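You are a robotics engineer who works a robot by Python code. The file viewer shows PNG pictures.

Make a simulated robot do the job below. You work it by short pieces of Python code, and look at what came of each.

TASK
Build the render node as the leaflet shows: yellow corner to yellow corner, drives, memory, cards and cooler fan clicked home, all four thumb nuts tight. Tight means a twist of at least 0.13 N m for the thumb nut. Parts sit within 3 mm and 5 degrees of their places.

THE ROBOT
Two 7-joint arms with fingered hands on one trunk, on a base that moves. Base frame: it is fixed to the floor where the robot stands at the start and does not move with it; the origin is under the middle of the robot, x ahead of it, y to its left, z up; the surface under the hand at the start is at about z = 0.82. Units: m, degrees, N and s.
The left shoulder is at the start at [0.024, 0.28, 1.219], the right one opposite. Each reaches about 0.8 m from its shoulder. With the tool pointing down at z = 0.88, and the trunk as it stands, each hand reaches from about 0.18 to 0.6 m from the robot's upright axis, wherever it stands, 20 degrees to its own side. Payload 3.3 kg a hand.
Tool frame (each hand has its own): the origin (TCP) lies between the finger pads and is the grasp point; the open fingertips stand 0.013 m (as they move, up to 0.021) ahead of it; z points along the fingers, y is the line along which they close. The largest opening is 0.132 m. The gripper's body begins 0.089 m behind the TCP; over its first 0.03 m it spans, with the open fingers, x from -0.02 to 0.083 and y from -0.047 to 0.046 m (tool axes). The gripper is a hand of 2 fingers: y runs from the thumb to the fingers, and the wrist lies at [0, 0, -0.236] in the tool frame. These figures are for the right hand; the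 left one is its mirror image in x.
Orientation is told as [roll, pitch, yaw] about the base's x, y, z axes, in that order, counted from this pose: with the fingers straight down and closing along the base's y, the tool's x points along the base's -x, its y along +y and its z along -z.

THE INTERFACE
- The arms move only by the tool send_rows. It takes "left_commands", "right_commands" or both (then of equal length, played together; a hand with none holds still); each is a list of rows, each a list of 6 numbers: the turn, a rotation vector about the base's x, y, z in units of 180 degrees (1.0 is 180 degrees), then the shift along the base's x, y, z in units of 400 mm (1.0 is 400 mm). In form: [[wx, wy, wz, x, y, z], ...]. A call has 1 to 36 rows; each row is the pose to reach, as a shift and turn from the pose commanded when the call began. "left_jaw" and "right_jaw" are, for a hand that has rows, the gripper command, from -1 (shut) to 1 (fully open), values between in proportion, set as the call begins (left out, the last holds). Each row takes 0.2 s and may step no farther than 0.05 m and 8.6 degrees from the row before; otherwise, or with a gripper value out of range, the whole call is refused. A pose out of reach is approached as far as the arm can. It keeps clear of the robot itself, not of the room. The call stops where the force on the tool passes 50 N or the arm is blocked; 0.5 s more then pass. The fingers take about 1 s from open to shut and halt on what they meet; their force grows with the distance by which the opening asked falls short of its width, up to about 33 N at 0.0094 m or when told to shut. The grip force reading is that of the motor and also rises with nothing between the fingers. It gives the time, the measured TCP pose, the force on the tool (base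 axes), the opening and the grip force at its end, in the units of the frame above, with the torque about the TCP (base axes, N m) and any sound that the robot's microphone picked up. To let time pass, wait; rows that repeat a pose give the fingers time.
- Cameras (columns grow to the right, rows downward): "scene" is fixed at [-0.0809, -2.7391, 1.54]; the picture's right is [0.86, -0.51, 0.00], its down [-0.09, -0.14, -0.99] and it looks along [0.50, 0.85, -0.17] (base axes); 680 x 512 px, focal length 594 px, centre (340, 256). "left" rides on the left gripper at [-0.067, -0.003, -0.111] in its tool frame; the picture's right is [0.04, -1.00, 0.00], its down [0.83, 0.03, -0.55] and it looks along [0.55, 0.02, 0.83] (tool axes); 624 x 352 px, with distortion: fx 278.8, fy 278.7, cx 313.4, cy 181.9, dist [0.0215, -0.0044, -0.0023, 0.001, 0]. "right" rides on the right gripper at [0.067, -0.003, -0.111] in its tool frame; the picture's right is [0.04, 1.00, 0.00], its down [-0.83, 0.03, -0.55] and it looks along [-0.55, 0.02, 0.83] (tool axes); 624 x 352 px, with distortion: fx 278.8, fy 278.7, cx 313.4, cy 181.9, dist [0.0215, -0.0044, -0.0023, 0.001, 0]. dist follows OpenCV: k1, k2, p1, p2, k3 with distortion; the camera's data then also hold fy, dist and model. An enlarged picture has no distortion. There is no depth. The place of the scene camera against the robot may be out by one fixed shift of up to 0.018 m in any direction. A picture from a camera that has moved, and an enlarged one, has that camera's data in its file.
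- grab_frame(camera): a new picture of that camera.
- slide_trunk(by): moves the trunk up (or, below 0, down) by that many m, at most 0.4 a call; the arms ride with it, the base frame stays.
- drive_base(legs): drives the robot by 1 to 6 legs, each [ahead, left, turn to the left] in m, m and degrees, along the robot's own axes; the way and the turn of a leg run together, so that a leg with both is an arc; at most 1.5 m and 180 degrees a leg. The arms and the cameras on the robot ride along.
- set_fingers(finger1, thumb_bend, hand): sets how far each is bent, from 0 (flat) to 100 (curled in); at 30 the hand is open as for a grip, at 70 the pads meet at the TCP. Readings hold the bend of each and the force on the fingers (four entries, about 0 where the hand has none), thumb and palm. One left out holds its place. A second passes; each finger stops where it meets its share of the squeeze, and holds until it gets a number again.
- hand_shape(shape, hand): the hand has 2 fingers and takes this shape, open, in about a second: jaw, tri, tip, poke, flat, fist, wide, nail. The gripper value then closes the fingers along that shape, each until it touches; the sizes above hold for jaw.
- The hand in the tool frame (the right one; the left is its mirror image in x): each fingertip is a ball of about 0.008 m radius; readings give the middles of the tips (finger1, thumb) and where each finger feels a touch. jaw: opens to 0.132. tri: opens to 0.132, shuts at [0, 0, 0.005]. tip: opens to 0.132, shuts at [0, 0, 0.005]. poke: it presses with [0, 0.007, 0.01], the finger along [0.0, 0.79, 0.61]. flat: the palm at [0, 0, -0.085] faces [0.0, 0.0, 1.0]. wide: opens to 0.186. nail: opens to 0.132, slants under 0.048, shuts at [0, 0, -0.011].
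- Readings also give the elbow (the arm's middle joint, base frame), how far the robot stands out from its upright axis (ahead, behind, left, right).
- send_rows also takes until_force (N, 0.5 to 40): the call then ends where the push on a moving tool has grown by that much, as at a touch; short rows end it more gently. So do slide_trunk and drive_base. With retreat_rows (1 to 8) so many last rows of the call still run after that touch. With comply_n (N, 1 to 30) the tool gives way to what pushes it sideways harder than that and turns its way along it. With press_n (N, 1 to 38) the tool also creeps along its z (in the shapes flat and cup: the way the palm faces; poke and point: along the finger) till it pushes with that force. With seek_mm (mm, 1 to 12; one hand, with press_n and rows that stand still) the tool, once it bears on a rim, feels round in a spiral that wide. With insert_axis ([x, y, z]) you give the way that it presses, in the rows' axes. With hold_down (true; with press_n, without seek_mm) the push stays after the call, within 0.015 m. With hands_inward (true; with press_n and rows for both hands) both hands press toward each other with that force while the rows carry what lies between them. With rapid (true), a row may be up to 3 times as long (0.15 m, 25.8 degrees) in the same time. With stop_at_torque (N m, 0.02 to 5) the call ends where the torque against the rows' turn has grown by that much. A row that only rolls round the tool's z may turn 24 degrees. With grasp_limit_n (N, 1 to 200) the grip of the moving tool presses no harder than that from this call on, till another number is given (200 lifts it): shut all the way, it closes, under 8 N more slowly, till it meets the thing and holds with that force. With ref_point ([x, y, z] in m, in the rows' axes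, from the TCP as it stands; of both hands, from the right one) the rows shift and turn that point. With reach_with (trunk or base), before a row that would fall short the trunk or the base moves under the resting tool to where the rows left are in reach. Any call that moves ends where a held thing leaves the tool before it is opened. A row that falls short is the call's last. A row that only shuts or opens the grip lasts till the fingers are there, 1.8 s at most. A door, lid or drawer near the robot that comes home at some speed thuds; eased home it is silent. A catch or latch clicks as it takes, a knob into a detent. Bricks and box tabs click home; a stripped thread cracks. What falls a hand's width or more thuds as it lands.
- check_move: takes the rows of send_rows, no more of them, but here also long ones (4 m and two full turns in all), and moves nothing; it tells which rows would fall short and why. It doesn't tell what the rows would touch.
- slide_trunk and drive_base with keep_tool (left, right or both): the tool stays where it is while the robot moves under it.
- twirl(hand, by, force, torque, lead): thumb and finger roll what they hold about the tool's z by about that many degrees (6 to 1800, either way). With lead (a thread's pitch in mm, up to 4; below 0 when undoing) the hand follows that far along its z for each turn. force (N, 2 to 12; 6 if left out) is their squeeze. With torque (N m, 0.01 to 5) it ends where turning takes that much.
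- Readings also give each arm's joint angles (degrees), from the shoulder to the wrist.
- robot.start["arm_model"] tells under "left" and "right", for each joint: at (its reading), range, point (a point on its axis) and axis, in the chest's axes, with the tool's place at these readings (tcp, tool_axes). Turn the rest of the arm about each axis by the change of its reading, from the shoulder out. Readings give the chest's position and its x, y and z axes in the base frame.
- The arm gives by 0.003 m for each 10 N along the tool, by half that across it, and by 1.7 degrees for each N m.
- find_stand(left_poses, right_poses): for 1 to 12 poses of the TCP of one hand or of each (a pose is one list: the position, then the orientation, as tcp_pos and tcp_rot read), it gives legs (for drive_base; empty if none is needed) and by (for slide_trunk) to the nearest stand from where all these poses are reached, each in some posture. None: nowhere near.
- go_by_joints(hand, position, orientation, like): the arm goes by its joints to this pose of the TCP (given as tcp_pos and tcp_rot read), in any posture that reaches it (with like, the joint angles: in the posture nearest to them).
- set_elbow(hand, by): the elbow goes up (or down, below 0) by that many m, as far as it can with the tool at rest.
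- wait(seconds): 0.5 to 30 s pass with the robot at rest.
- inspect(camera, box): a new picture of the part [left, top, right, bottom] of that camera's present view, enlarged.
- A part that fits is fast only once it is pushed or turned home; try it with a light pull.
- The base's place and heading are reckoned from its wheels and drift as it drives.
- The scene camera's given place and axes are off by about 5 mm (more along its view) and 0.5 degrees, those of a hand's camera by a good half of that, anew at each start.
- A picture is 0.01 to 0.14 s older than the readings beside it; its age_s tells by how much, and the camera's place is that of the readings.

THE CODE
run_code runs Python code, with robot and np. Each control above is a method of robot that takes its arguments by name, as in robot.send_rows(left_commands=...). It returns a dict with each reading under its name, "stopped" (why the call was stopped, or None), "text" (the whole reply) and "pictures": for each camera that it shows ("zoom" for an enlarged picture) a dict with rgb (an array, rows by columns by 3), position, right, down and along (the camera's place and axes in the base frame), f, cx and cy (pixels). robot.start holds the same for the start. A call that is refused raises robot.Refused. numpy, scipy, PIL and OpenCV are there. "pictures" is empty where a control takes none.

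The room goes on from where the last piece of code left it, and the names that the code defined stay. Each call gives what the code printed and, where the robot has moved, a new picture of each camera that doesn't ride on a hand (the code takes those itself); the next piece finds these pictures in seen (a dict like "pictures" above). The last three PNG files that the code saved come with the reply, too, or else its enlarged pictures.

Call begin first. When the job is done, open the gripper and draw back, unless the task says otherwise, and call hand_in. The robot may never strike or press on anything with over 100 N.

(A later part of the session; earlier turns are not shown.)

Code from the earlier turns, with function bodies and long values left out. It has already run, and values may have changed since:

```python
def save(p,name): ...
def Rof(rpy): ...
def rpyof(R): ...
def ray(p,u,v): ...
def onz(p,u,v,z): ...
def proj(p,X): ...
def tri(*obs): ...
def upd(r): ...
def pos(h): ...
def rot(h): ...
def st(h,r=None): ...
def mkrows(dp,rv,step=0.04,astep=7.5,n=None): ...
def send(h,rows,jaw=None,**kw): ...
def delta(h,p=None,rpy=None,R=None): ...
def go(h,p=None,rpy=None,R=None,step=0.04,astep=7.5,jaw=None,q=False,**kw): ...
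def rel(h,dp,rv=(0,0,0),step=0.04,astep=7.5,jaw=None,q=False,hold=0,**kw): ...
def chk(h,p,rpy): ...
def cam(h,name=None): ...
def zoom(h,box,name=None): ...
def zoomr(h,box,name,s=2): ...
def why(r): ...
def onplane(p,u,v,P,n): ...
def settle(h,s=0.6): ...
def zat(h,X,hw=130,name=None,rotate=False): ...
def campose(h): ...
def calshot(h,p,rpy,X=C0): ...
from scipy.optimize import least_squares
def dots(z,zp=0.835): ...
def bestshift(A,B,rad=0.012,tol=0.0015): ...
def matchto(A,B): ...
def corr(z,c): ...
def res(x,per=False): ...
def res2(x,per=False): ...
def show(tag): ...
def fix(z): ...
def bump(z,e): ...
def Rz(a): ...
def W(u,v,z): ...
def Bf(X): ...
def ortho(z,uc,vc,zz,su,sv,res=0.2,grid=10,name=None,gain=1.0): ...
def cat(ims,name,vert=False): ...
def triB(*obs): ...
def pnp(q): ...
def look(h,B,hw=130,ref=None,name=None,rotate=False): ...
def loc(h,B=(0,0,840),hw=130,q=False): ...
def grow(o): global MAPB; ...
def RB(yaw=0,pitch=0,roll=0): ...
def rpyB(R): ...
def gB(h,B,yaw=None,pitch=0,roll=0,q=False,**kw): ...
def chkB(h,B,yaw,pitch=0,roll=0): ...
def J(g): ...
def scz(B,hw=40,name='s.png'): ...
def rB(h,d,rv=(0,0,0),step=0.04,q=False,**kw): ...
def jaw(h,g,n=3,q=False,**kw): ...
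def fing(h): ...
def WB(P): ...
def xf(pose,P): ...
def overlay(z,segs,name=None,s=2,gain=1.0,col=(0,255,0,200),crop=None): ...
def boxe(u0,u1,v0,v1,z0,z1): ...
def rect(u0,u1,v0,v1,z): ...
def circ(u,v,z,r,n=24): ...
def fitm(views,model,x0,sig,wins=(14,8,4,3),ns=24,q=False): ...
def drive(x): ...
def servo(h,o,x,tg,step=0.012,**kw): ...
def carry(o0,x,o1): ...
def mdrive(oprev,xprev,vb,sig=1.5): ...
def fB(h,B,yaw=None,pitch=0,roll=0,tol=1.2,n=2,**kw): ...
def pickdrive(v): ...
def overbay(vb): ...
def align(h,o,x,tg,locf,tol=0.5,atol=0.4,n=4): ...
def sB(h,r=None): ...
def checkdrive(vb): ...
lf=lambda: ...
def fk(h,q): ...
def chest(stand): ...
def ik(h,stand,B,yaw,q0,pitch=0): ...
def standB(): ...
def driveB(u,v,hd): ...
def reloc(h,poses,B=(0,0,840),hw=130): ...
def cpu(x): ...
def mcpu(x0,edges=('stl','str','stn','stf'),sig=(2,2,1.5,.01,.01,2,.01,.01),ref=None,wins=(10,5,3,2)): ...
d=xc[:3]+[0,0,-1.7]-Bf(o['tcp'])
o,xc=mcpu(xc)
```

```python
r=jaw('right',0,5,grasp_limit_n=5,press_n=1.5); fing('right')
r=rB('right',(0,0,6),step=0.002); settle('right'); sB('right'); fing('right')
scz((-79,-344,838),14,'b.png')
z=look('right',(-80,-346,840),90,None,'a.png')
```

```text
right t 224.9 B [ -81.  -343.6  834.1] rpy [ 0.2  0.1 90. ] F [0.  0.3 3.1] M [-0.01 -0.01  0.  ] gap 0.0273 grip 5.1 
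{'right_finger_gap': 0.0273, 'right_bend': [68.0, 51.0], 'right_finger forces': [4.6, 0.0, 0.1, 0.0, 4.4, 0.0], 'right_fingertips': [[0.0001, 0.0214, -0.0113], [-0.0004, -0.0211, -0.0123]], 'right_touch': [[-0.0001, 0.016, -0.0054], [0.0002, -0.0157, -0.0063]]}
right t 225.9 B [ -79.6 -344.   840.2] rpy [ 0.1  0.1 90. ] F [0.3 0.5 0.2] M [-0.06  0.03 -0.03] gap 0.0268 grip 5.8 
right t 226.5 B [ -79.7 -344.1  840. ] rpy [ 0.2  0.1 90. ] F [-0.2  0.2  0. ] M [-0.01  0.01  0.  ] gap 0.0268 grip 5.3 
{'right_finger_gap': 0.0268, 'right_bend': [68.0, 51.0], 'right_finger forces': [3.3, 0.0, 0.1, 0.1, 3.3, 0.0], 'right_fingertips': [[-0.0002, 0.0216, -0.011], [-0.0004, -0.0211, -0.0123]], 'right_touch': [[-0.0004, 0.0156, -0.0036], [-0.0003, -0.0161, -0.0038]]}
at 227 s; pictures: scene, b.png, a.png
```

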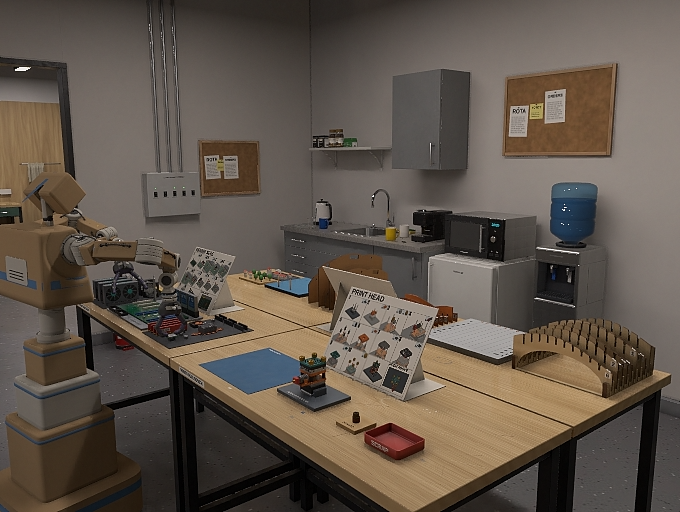

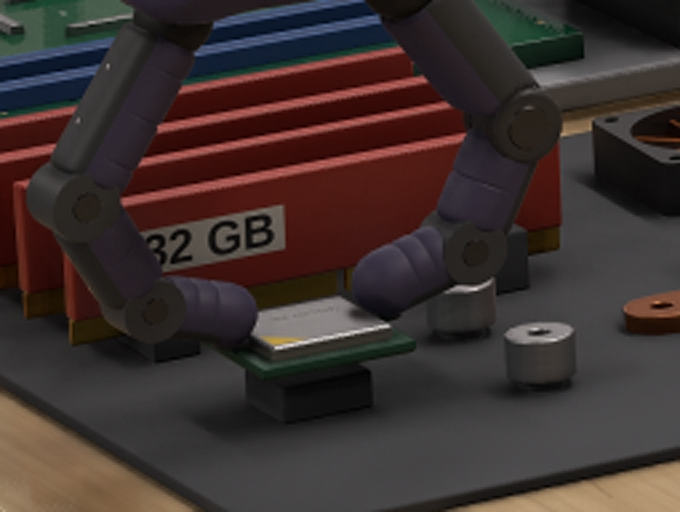

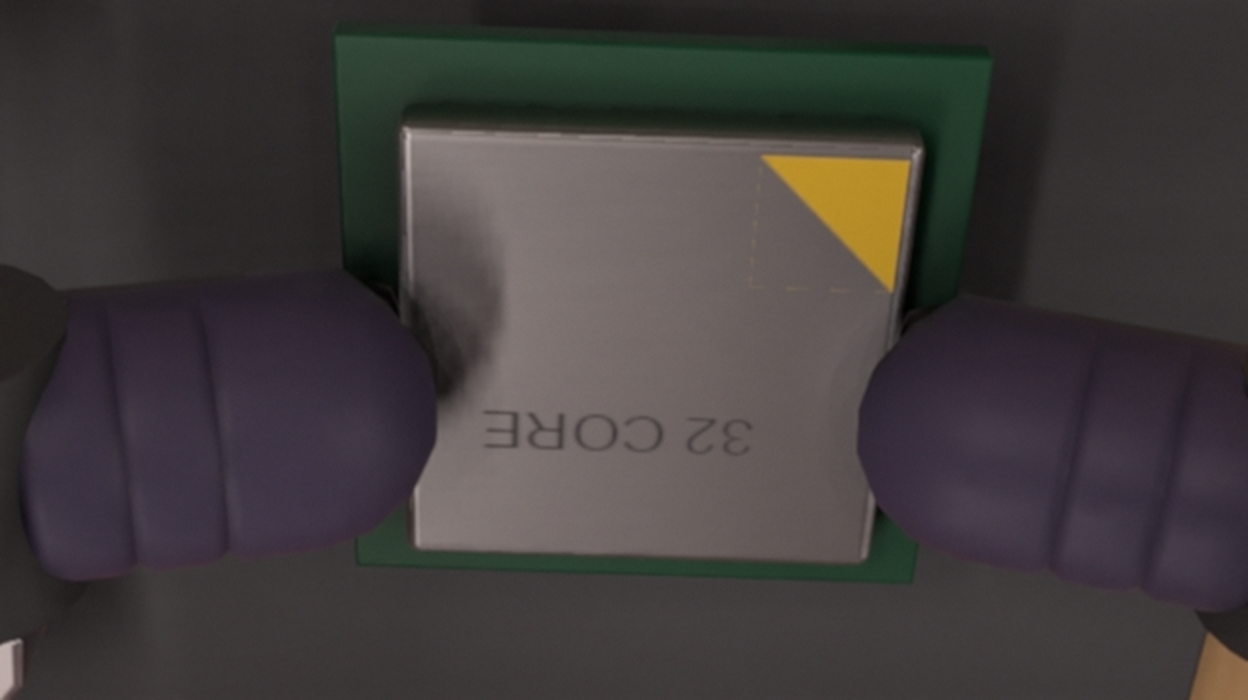

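```python
gB('left',(-110,170,960),90,40,q=True)
rB('right',(0,0,55),step=0.008,q=True)
gB('right',(-40,-150,895),45,step=0.012,astep=3,q=True); gB('right',(0,0,890),0,step=0.012,astep=3); fing('right')
gB('right',(0,0,862),0,step=0.006); settle('right')
o=loc('right',(10,0,840),150); t=Bf(o['tcp'])
o,xc=mcpu(np.array([t[0],t[1],t[2]+0.8,0,0,0,2.5,3.8]),edges=('stl','str','stn','stf'),sig=(2,2,1.5,2,2,2,.01,.01),ref=o)
```

```text
right t 237.9 B [ -2.1  -1.9 890.4] rpy [-0.1  0.3  0.3] F [ 0.2 -0.  -0.7] M [-0.02  0.    0.01] gap 0.0266 grip 4.9 
{'right_finger_gap': 0.0266, 'right_bend': [68.0, 51.0], 'right_finger forces': [3.0, 0.0, 0.0, 0.0, 3.0, 0.1], 'right_fingertips': [[-0.0002, 0.0216, -0.011], [-0.0004, -0.0211, -0.0123]], 'right_touch': [[0.0002, 0.017, -0.0038], [-0.0003, -0.0157, -0.0046]]}
right t 239.4 B [  0.5   1.5 861.8] rpy [-0.1 -0.3 -0.2] F [ 0.2 -0.4 -0.8] M [0.   0.01 0.03] gap 0.0266 grip 5.1 
pnp n 11 rms 0.14 e [-0.21 -0.5   0.23] [ 0.01 -0.05  0.11] tcpB [  0.18   1.26 861.85] rpy [-0.09 -0.39  0.01]
fit [ -0.17   1.17 861.48  -0.23  -0.13  -0.31   2.5    3.8 ] stl:11/0.0 str:10/0.0 stn:5/-0.0 stf:24/-0.0
tcp [  0.18   1.26 861.85] [-0.09 -0.39  0.01]
at 240 s; pictures: scene, a.png
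```

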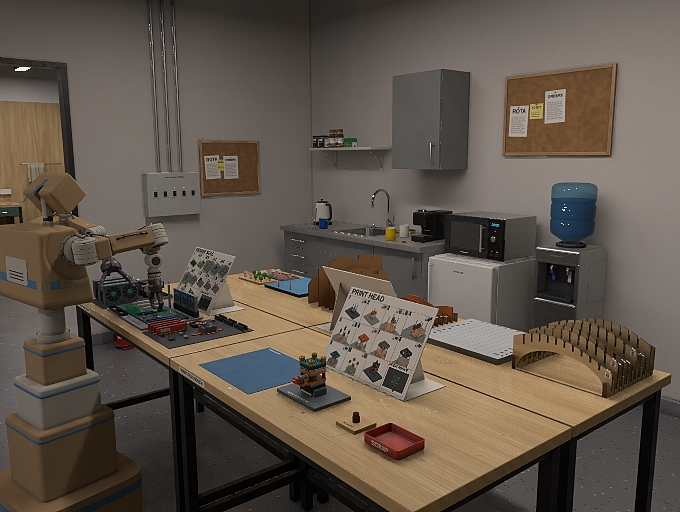

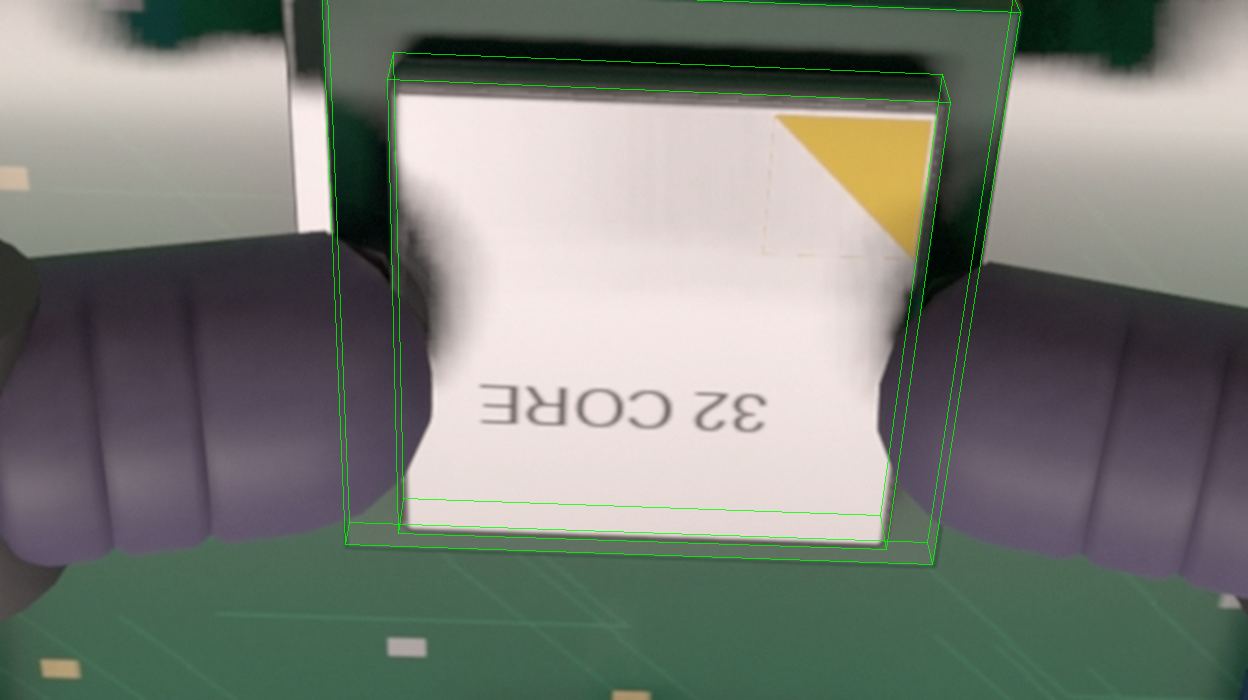

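```python
def mcpu(x0,edges=('stl','str','stn','stf'),sig=(2,2,1.5,.01,.01,2,.01,.01),ref=None,wins=(10,5,3,2),hw=115):
    z=look('right',(x0[0]-3,x0[1],x0[2]),hw,ref)
    x=fitm([(z,list(edges))],cpu,x0,sig,wins=wins); overlay(z,cpu(x).values(),'a.png',gain=1.3); print('tcp',Bf(z['tcp']).round(2),rpyB(z['R']).round(2)); return z,x
o,xc=mcpu(xc,sig=(2,2,1.5,1,1,2,.01,.01),ref=o,wins=(4,3,2))
lf=lambda: loc('right',(15,0,840),170)
o,xc=align('right',o,xc,[0,0,848.5],lf,tol=0.35,atol=0.5,n=5)
z=look('right',(-3,0,845),115,o); overlay(z,list(cpu(xc).values())+[rect(-20,20,-20,20,844)],'a.png',gain=1.3)
z=look('left',(0,0,845),62,None,'b.png',True)
```

```text
fit [ -0.12   1.16 861.3   -0.32  -0.19  -0.31   2.5    3.8 ] stl:12/-0.0 str:10/0.0 stn:24/0.0 stf:24/0.0
tcp [  0.18   1.26 861.85] [-0.09 -0.39  0.01]
move [  0.12  -1.16 -12.8 ] [0.32 0.19 0.31]
pnp n 15 rms 0.30 e [0.51 0.88 0.87] [-0.04 -0.04  0.11] tcpB [  0.6   -0.75 849.27] rpy [ 0.17  0.16 -0.03]
  part [  0.3   -0.84 848.72  -0.06   0.36  -0.35]
move [-0.26  0.72 -0.19] [ 0.05 -0.31  0.3 ]
pnp n 15 rms 0.30 e [-0.18 -0.14  0.34] [-0.03 -0.03  0.1 ] tcpB [  0.82   0.55 848.11] rpy [ 0.52 -0.16  0.49]
  part [  0.53   0.46 847.56   0.3    0.04   0.18]
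move [-0.45 -0.39  0.8 ] [-0.25 -0.04 -0.15]
pnp n 15 rms 0.27 e [ 0.39 -0.27 -0.44] [-0.01  0.07  0.06] tcpB [  0.6    1.29 849.72] rpy [ 0.15 -0.53  0.5 ]
  part [  0.31   1.19 849.17  -0.07  -0.33   0.18]
move [-0.26 -1.01 -0.57] [ 0.06  0.28 -0.15]
pnp n 15 rms 0.24 e [0.27 0.11 0.77] [-0.03 -0.    0.1 ] tcpB [ -0.09  -0.12 848.21] rpy [ 0.14 -0.5   0.47]
  part [ -0.39  -0.22 847.66  -0.08  -0.3    0.16]
move [0.33 0.18 0.71] [ 0.07  0.26 -0.14]
pnp n 15 rms 1.43 e [0.17 0.01 0.96] [-0.01 -0.03  0.1 ] tcpB [  0.24   0.06 848.81] rpy [-0.02  0.29 -0.04]
  part [ -0.07  -0.04 848.27  -0.25   0.49  -0.35]
at 246 s; pictures: scene, a.png, b.png
```

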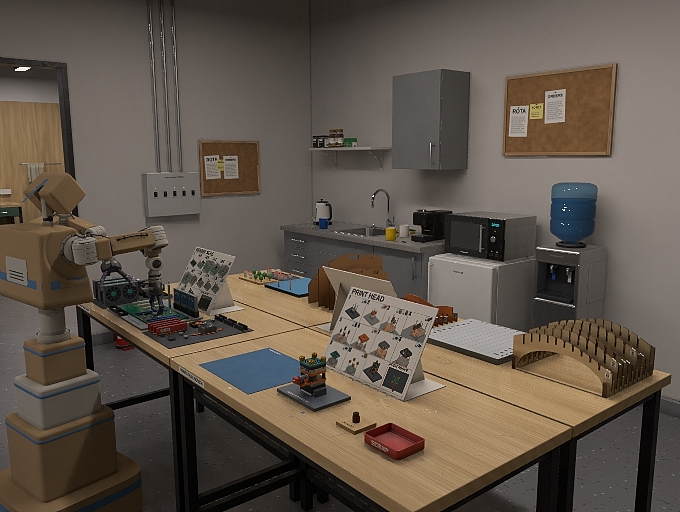

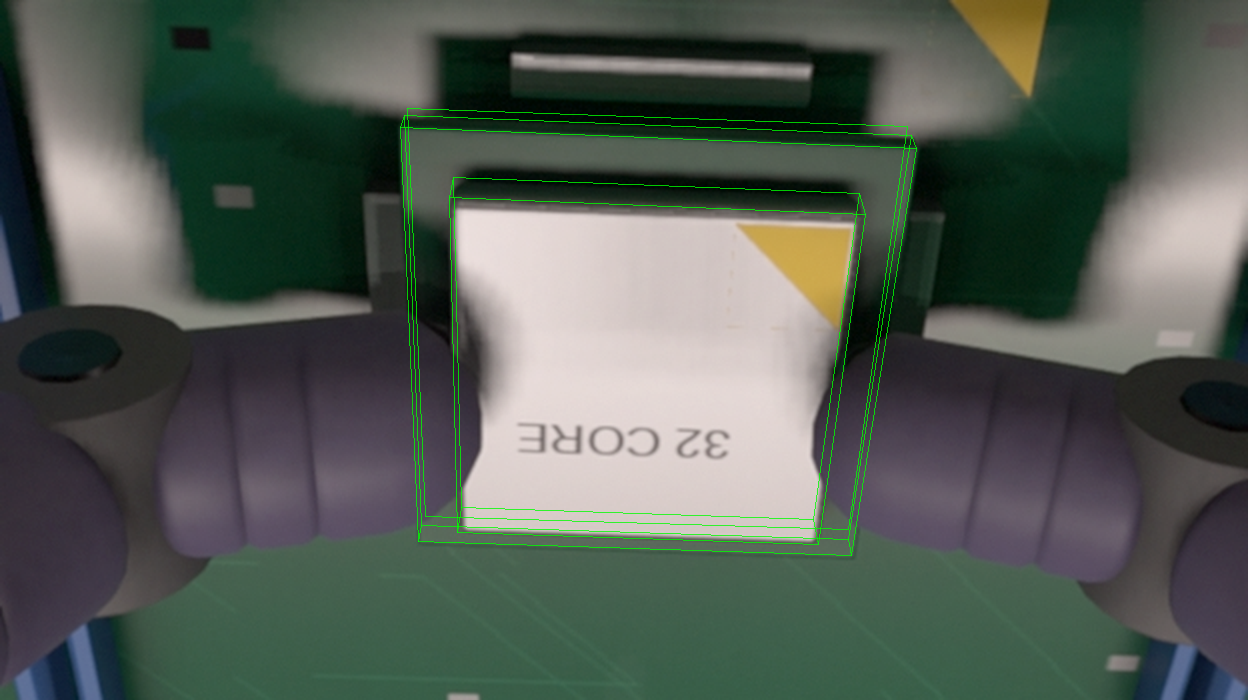

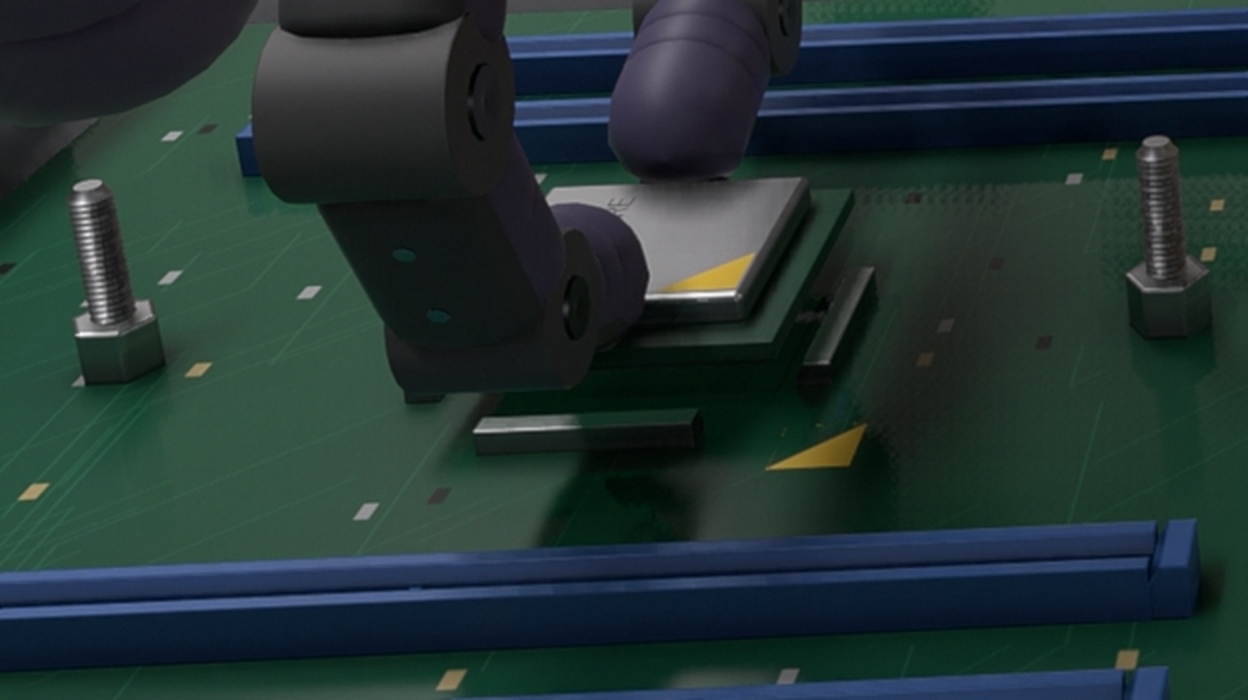

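```python
r=rB('right',(0,0,-8),step=0.0004,until_force=1.5); settle('right'); sB('right'); fing('right')
o2=lf(); print(carry(o,xc,o2)[:6])
z=look('right',(-3,0,843),115,o2); overlay(z,[rect(-20,20,-20,20,842)],'a.png',gain=1.3)
z=look('left',(0,0,845),55,None,'b.png',True)
```

```text
right t 250.0 B [  0.2   0.7 840.8] rpy [ 0.   0.3 -0.2] F [-0.9 -1.2  0.5] M [-0.   -0.01  0.02] gap 0.0266 grip 4.8 ['stopped in row 19  (touch)']
right t 250.6 B [ -0.6   0.9 839.7] rpy [ 0.   0.3 -0.2] F [-0.5 -0.2  1.1] M [-0.05  0.02  0.01] gap 0.0264 grip 4.9 
{'right_finger_gap': 0.0264, 'right_bend': [68.0, 51.0], 'right_finger forces': [3.3, 0.0, 0.0, 0.0, 4.0, 0.1], 'right_fingertips': [[0.0003, 0.0202, -0.0114], [-0.0004, -0.0211, -0.0123]], 'right_touch': [[-0.0003, 0.0158, -0.0039], [-0.0001, -0.017, -0.004]]}
pnp n 14 rms 0.27 e [ 0.02 -0.02  1.54] [-0.02 -0.04  0.1 ] tcpB [  0.77   0.84 841.78] rpy [-0.03  0.25 -0.03]
[  0.4634   0.7403 841.2378  -0.2557   0.4459  -0.3464]
at 251 s; pictures: scene, a.png, b.png
```

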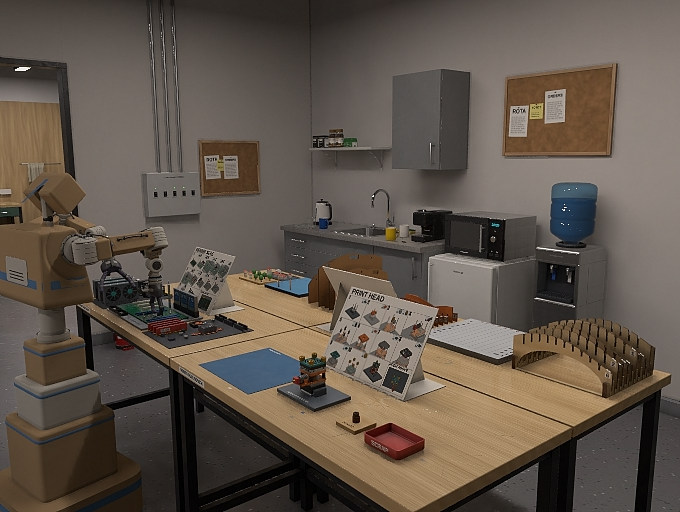

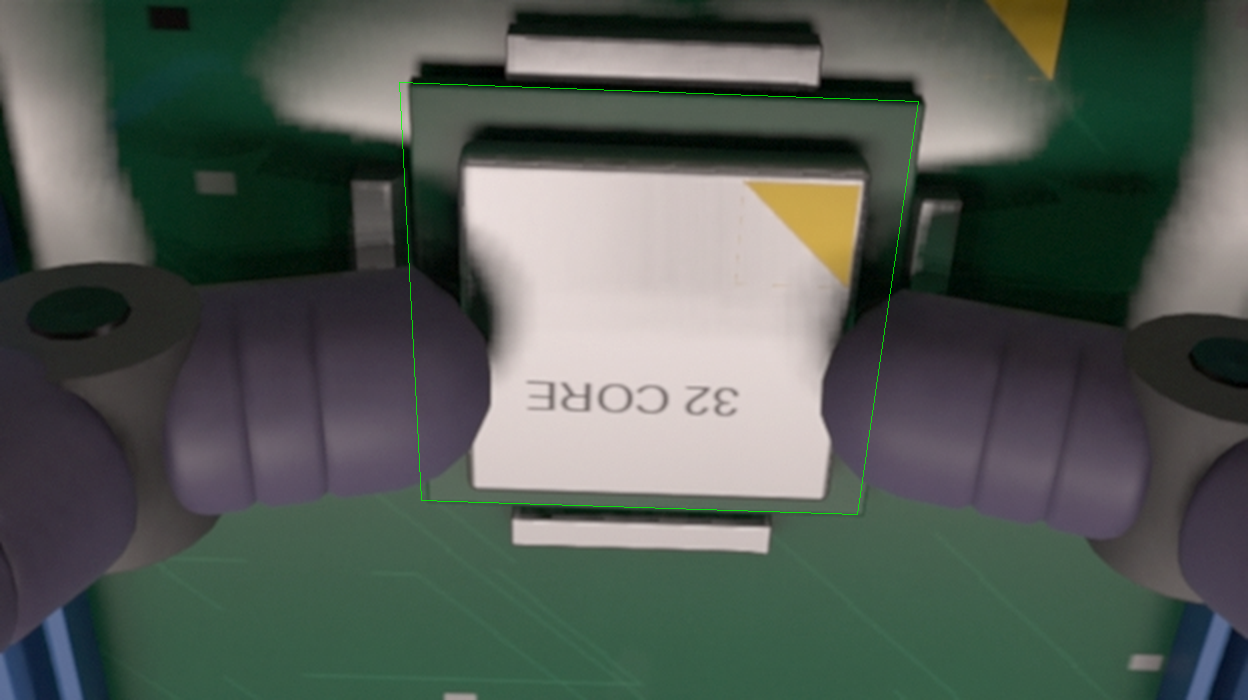

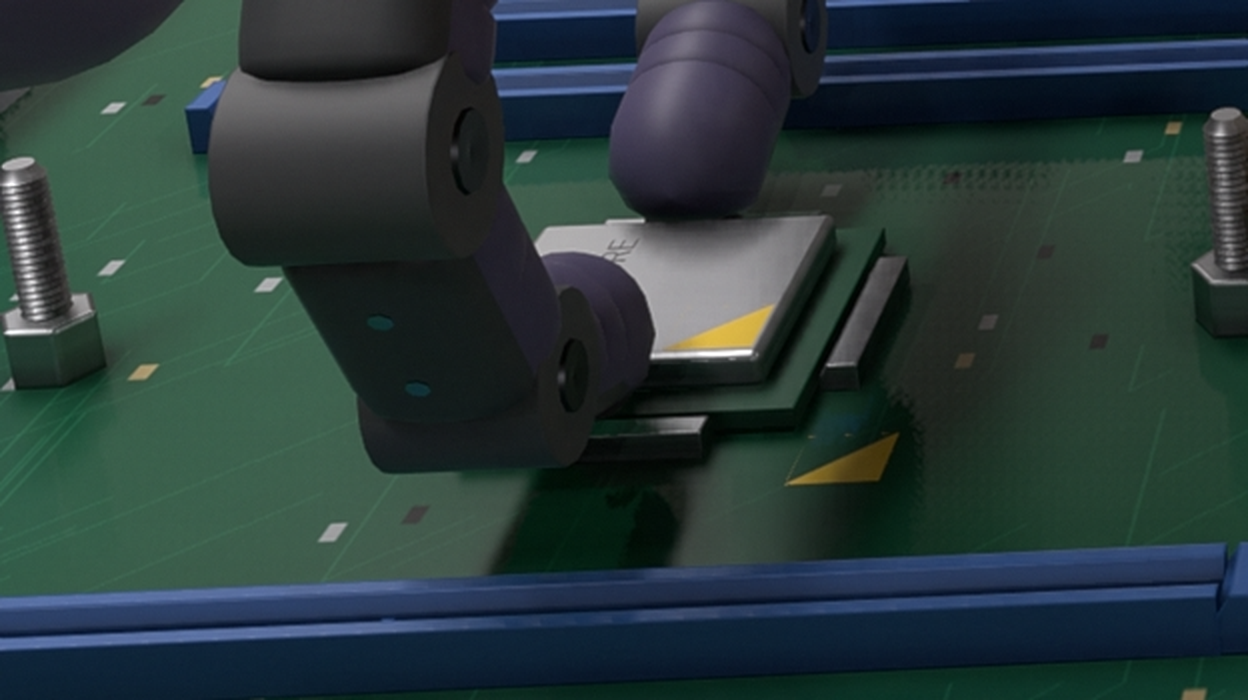

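```python
jaw('right',33,3); rB('right',(0,0,10),step=0.003,q=True); rB('right',(0,0,50),step=0.015,q=True); settle('right')
o=loc('right',(10,0,840),130); o,x=mcpu(np.array([0,0,842,0,0,0,2.5,3.8]),edges=('stl','str','stn','stf'),sig=(1,1,1,.5,.5,2,.01,.01),ref=o,wins=(4,3,2),hw=80)
gB('right',(20,-100,960),0,q=True); upd(robot.hand_shape(shape='jaw',hand='right'))
gB('right',(55,-334,925),0); settle('right'); h1=look('right',(63,-334,845),130,None,'b.png',True)
gB('right',(63,-340,925),90); settle('right'); h2=look('right',(63,-334,845),130,None,'c.png')
```

```text
right t 252.0 B [ -0.8   1.  839.5] rpy [ 0.   0.3 -0.2] F [-0.1 -0.6 -1. ] M [ 0.02  0.02 -0.02] gap 0.033 grip 0.1 
pnp n 13 rms 0.58 e [-0.37  0.08 -0.1 ] [-0.03  0.02  0.1 ] tcpB [  1.16   0.59 901.55] rpy [-0.04  0.3  -0.04]
fit [ -0.62   0.15 843.73   0.09   1.77   0.01   2.5    3.8 ] stl:24/-0.1 str:24/-0.1 stn:24/-0.0 stf:24/-0.0
tcp [  1.16   0.59 901.55] [-0.04  0.3  -0.04]
right t 259.4 B [  51.  -334.5  922.8] rpy [-0.1 -0.2  0. ] F [ 0.1 -0.3  0.6] M [-0.02  0.   -0.02] gap 0.1311 grip 0.0 
right t 262.8 B [  64.4 -337.7  925.9] rpy [ 0.3  0.  89.9] F [-0.4  0.4 -0.2] M [-0.01 -0.01  0.01] gap 0.1311 grip 0.1
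at 263 s; pictures: scene, a.png, b.png, c.png
```

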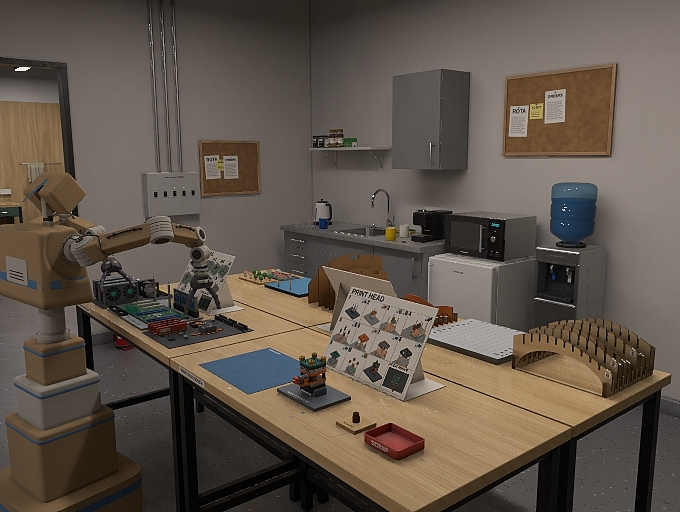

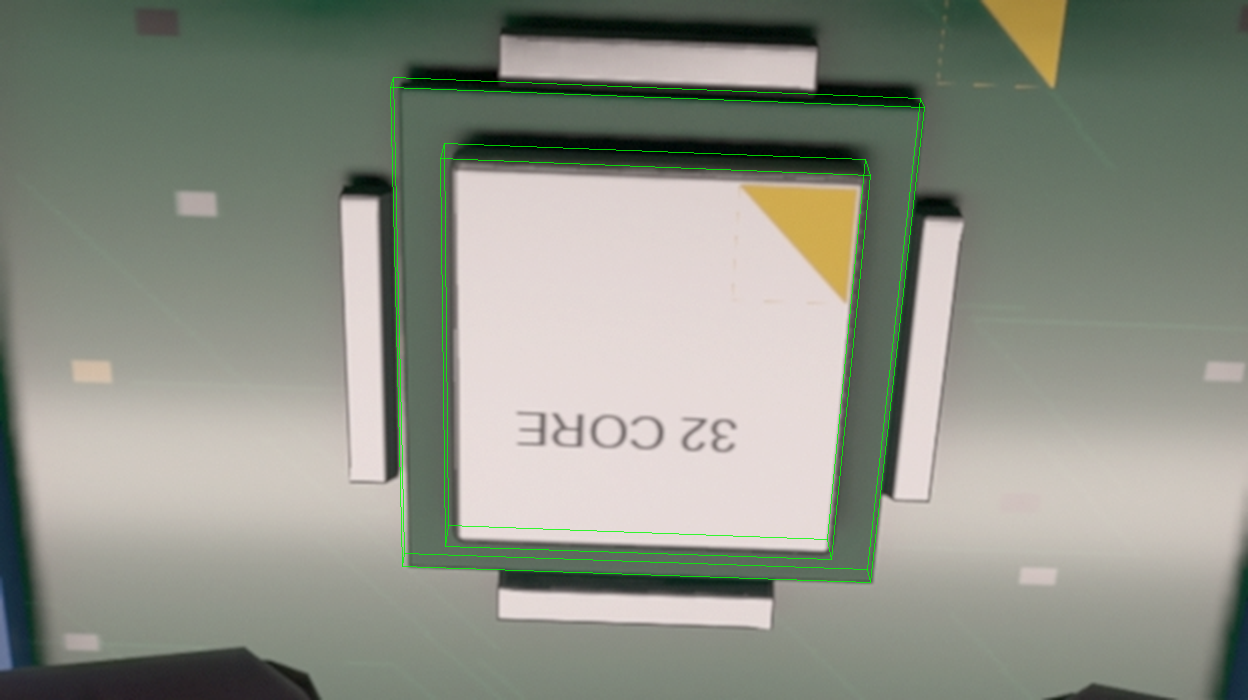

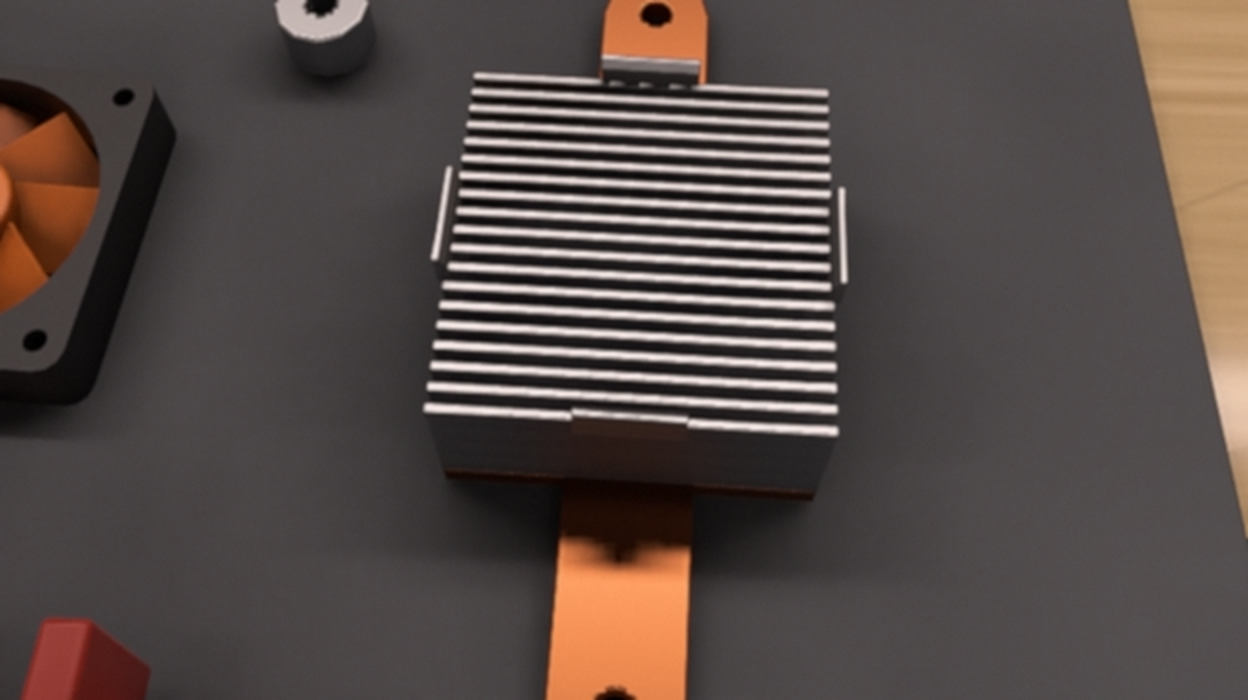

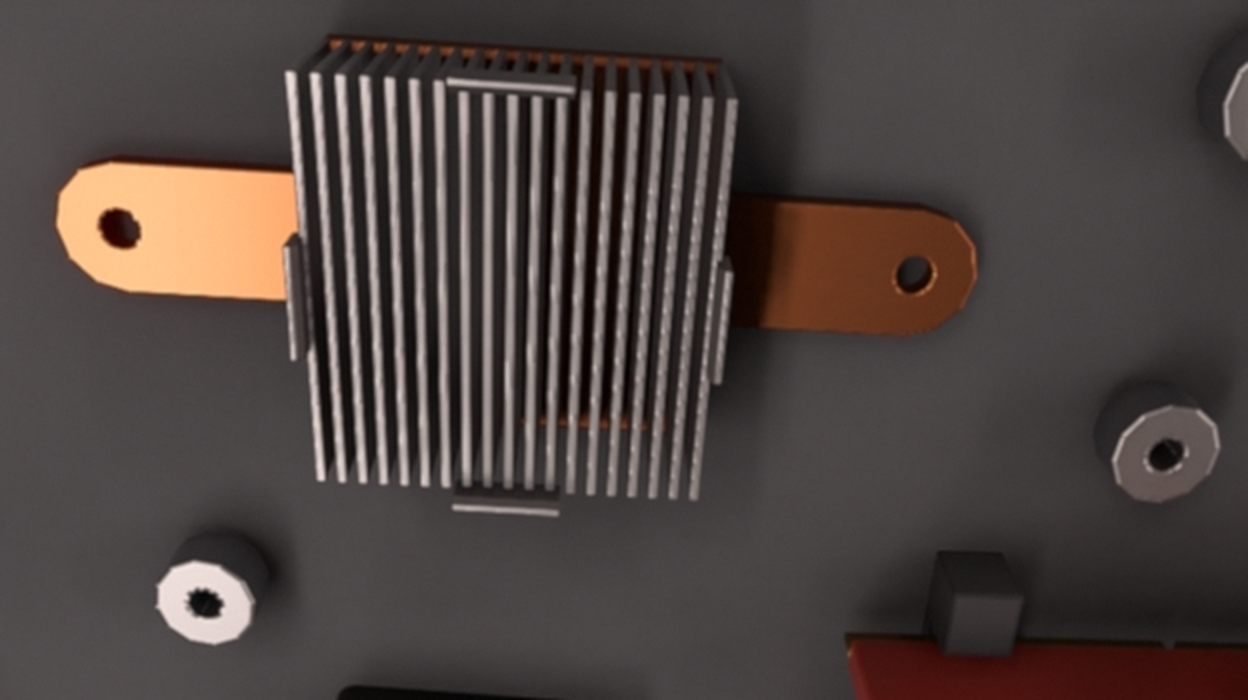

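```python
def px(z,x,y,rot_=False):
    H,Wd=np.asarray(z['rgb']).shape[:2]; u,v=(x+.5)/2-.5,(y+.5)/2-.5
    return (z,Wd-1-u,H-1-v) if rot_ else (z,u,v)
def triP(*o):
    X,e=tri(*o); return Bf(X).round(2),e
print('far hole',triP(px(h1,656,14,1),px(h2,119,228)))
print('fin fr',triP(px(h1,828,91,1),px(h2,287,71)))
print('fin fl',triP(px(h1,475,73,1),px(h2,317,480)))
print('fin nr',triP(px(h1,838,434,1),px(h2,737,99)))
print('fin nl',triP(px(h1,425,411,1),px(h2,699,499)))
print('base nr',triP(px(h1,815,494,1),px(h2,721,62)))
print('clip r far',triP(px(h1,842,188,1),px(h2,448,82)),'clip r near',triP(px(h1,845,281,1),px(h2,574,88)))
print('clip l far',triP(px(h1,450,168,1),px(h2,453,507)),'clip l near',triP(px(h1,435,259,1),px(h2,558,513)))
print('nut3',triP(px(h1,321,6,1),px(h2,205,603)))
print('near hole',Bf(onz(*px(h2,914,273),0.828)))
ortho(h2,63,-334,828,160,80,res=0.15,name='a.png')
```

```text
far hole (array([ 143.26, -340.47,  827.19]), [0.29, 0.29])
fin fr (array([ 109.3 , -368.49,  852.6 ]), [0.17, 0.17])
fin fl (array([ 111.02, -310.77,  851.94]), [0.21, 0.21])
fin nr (array([  51.8 , -367.05,  852.71]), [0.17, 0.17])
fin nl (array([  52.97, -309.55,  852.33]), [0.26, 0.26])
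base nr (array([  51.99, -367.07,  825.68]), [0.01, 0.01])
clip r far (array([  88.28, -368.84,  857.69]), [0.1, 0.1]) clip r near (array([  72.71, -368.54,  857.72]), [0.26, 0.26])
clip l far (array([  89.97, -309.4 ,  856.78]), [0.14, 0.14]) clip l near (array([  74.29, -308.98,  857.06]), [0.2, 0.2])
nut3 (array([ 136.77, -277.98,  834.97]), [0.22, 0.22])
near hole [  19.6626 -337.9537  828.    ]
at 263 s; pictures: a.png
```

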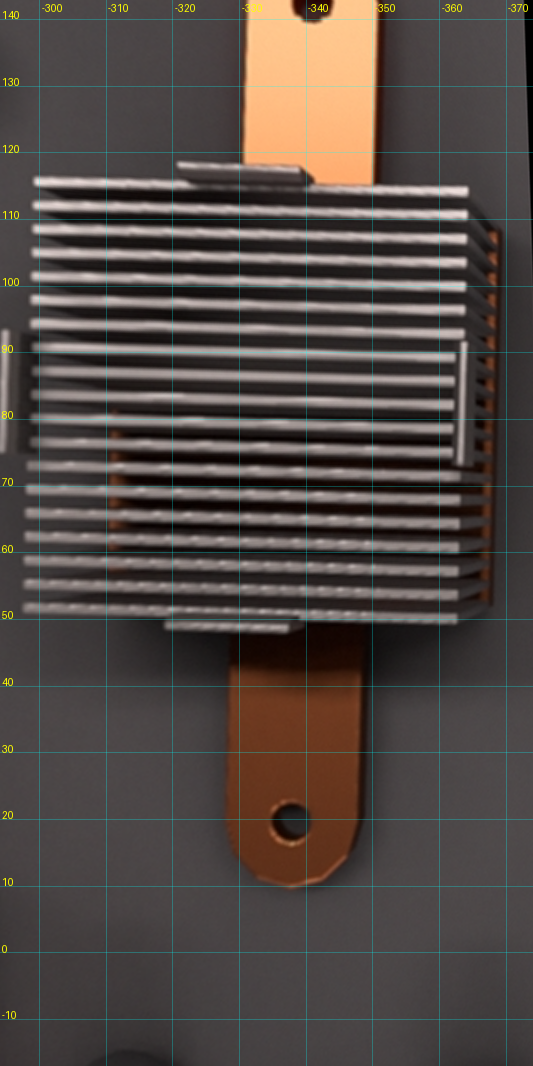

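```python
fB('right',(81.3,-339.1,885),88.75,jaw=J(80),grasp_limit_n=25)
r=fB('right',(81.3,-339.1,846),88.75,step=0.01,until_force=4); fing('right')
assert not r['stopped']
jaw('right',0,4); fing('right')
rB('right',(0,0,10),step=0.004); rB('right',(0,0,60),step=0.015); settle('right'); sB('right')
o=look('right',(81,-339,900),200,None,'a.png'); scz((81,-339,915),20,'b.png')
```

```text
right t 265.5 B [  81.8 -338.4  885.4] rpy [ 0.3  0.  88.4] F [ 0.1 -0.1 -1.1] M [-0.01  0.02  0.03] gap 0.0791 grip 0.1 
right t 268.5 B [  81.3 -338.3  845.7] rpy [-0.3 -0.1 88.4] F [-0.9  1.4 -0.4] M [0.   0.02 0.02] gap 0.0791 grip 0.1 
{'right_finger_gap': 0.0791, 'right_bend': [46.0, 47.0], 'right_finger forces': [0.0, 0.1, 0.0, 0.1, 0.0, 0.0], 'right_fingertips': [[0.0002, 0.0477, 0.0063], [0.0002, -0.0479, 0.0046]], 'right_touch': [[-0.0003, 0.0158, -0.0039], [-0.0001, -0.017, -0.004]]}
right t 270.7 B [  81.3 -338.5  845.3] rpy [-0.3 -0.1 88.4] F [ 0.2  0.2 -0.4] M [-0.01  0.02 -0.03] gap 0.0518 grip 25.1 
{'right_finger_gap': 0.0518, 'right_bend': [54.0, 54.0], 'right_finger forces': [23.9, 0.0, 0.0, 0.1, 24.0, 0.0], 'right_fingertips': [[0.0, 0.0338, 0.0046], [-0.0006, -0.033, 0.0047]], 'right_touch': [[0.0005, 0.0296, 0.0051], [-0.0004, -0.0276, 0.004]]}
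right t 271.7 B [  80.5 -337.4  855.4] rpy [-0.3 -0.1 88.4] F [ 0.  -0.6 -1.6] M [-0.01  0.03 -0.02] gap 0.0518 grip 24.9 
right t 273.0 B [  81.8 -338.4  915.8] rpy [ 0.   0.1 88.4] F [ 1.5 -0.8 -2.4] M [0.02 0.03 0.01] gap 0.0518 grip 25.0 
right t 273.6 B [  81.7 -338.4  915.6] rpy [ 0.   0.1 88.4] F [-0.1  0.3 -1.9] M [ 0.04  0.02 -0.03] gap 0.0518 grip 24.7
at 274 s; pictures: scene, a.png, b.png
```

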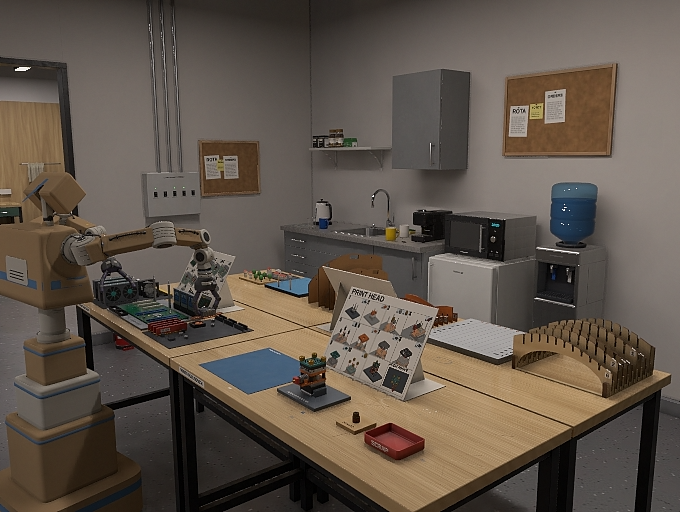

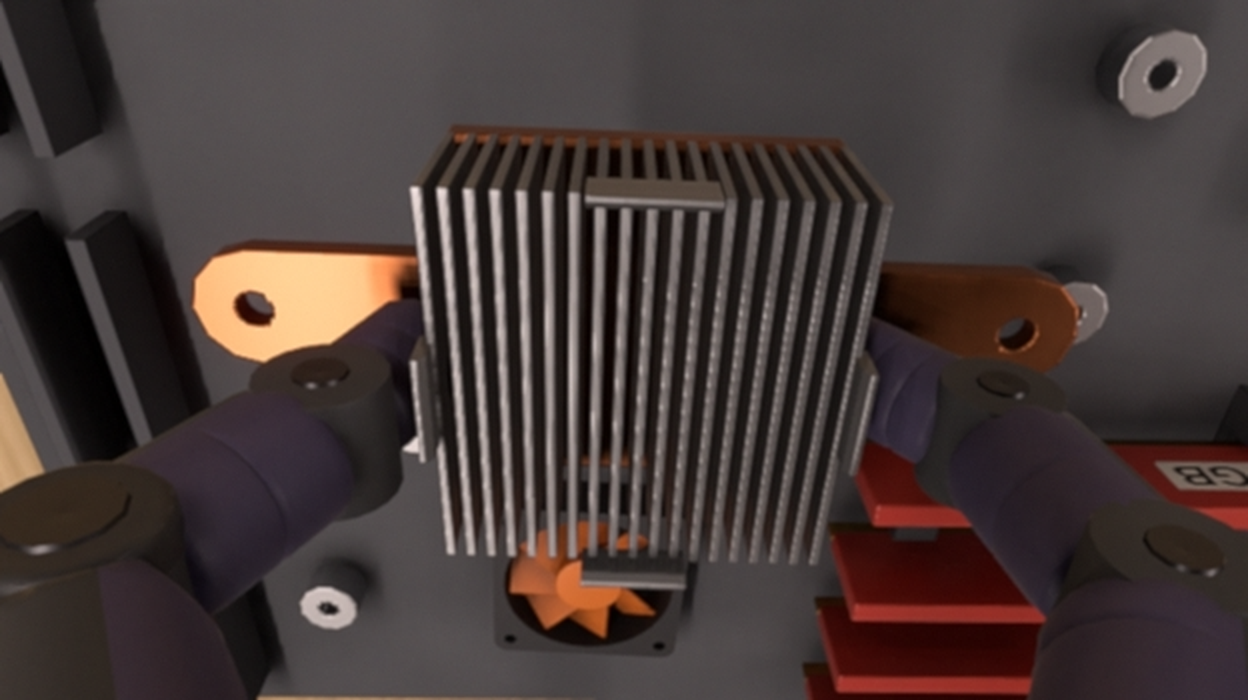

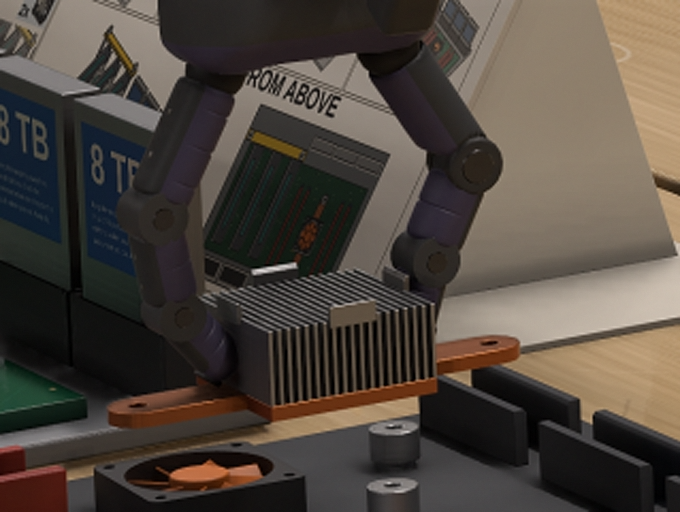

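```python
def fitp(obs,x0,sig):
    """obs: (model point, (pic,u,v))"""
    x0=np.array(x0,float)
    def f(x): return np.r_[np.concatenate([(proj(z,WB(xf(x,P)))[0]-[u,v])/0.6 for P,(z,u,v) in obs]),(x-x0)/np.array(sig)]
    s=least_squares(f,x0,loss='soft_l1'); print('fit',s.x.round(2),'res px',(s.fun[:-6]*0.6).round(1)); return s.x
t=Bf(o['tcp']); print(t)
xh=fitp([((62,0,0),px(o,254,307)),((-62,0,0),px(o,1017,335)),((29,-29,25.4),px(o,412,187)),((-29,-29,25.4),px(o,892,205)),((29,29,25.4),px(o,447,554)),((-29,29,25.4),px(o,817,563))],[t[0],t[1],t[2]-18.5,0,0,-1.2],[2,2,2,1.5,1.5,1.5])
def hs(x): return [xf(x,circ(62,0,0,3)),xf(x,circ(-62,0,0,3)),xf(x,rect(-29,29,-29,29,25.4)),xf(x,rect(-29,29,-29,29,0))]
gB('right',(0,-200,925),90,step=0.025,q=True); gB('right',(0,0,905),90,step=0.025); settle('right')
lf=lambda: loc('right',(0,-15,840),230)
o2=lf(); xh=carry(o,xh,o2); o=o2; print(xh)
z=look('right',(0,0,880),200,o); overlay(z,hs(xh)+[circ(62,0,863.5,2),circ(-62,0,863.5,2)],'a.png')
```

```text
[  81.6642 -338.277   915.3082]
fit [  80.5  -339.78  897.38   -0.08    0.11   -1.52] res px [ 0.8  0.1 -0.6 -0.6 -0.3 -0.1  0.8 -0.1  0.  -0.  -0.5  1. ]
right t 278.5 B [  0.7   0.3 903.8] rpy [ 0.2 -0.3 90.1] F [ 0.1  0.1 -2.5] M [-0.02 -0.03  0.01] gap 0.0516 grip 25.0 
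pnp n 20 rms 0.11 e [0.28 0.67 0.82] [ 0.03 -0.01  0.08] tcpB [  1.91   1.6  904.4 ] rpy [-0.01 -0.05 90.09]
[  0.8042   0.1322 886.4628   0.1491   0.0769   0.1207]
at 279 s; pictures: scene, a.png
```

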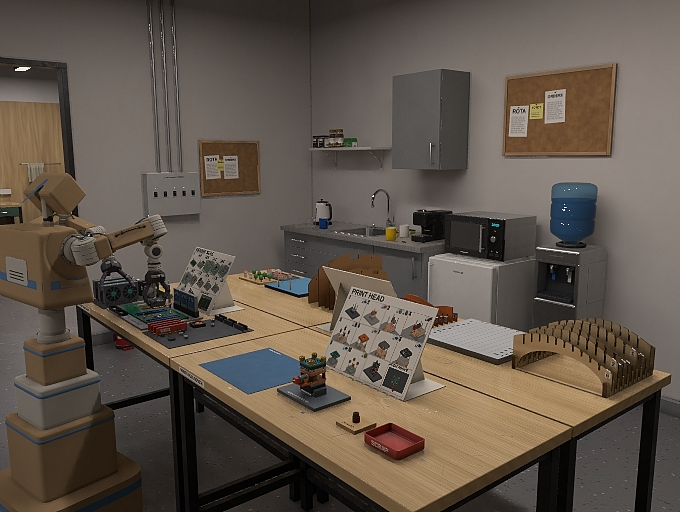

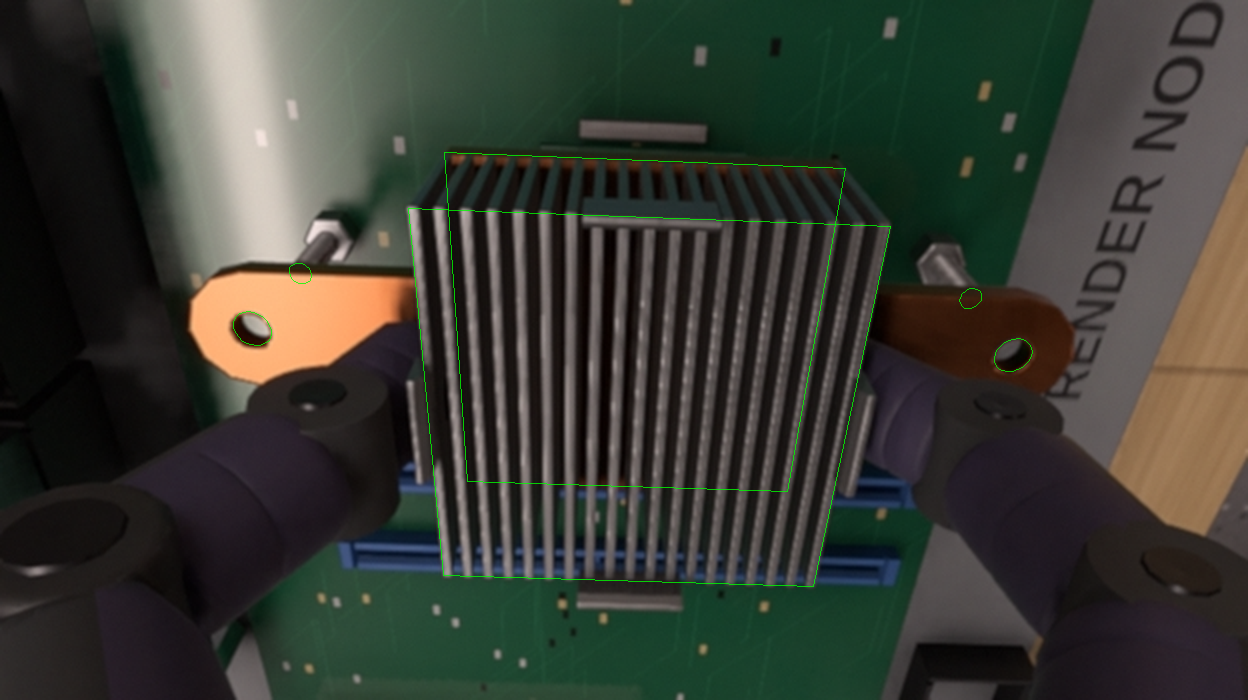

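```python
o,xh=align('right',o,xh,[0,0,870],lf,tol=0.4,atol=0.4,n=5)
r=rB('right',(0,0,-10),step=0.001,until_force=3); settle('right')
o2=lf(); x=carry(o,xh,o2); print(x)
z=look('right',(0,0,860),200,o2); overlay(z,hs(x)+[circ(62,0,863.5,2),circ(-62,0,863.5,2)],'a.png')
z=look('left',(0,0,860),70,None,'b.png',True)
```

```text
move [ -0.83  -0.09 -16.47] [-0.15 -0.08 -0.12]
pnp n 20 rms 0.10 e [0.41 0.3  0.26] [-0.    0.02  0.12] tcpB [ -1.23   1.14 888.07] rpy [-0.   -0.09 90.06]
  part [ -2.34  -0.31 870.13   0.19   0.09   0.1 ]
move [ 1.97  0.31 -0.11] [-0.16 -0.07 -0.08]
pnp n 16 rms 0.11 e [ 0.4  -0.34  1.08] [0.03 0.01 0.1 ] tcpB [  0.8    1.49 888.19] rpy [-0.4   0.33 90.06]
  part [ -0.19  -0.1  870.26  -0.24  -0.31   0.09]
right t 284.2 B [ -0.1  -0.3 877.3] rpy [-0.4  0.4 89.9] F [-0.3  2.5 -2.5] M [ 0.02  0.07 -0.03] gap 0.0516 grip 25.0 
pnp n 15 rms 0.12 e [0.52 0.72 0.42] [ 0.06 -0.01  0.14] tcpB [  0.94   0.56 878.21] rpy [-0.38  0.29 90.01]
[ -0.056   -1.005  860.2698  -0.1895  -0.2913   0.0498]
at 285 s; pictures: scene, a.png, b.png
```

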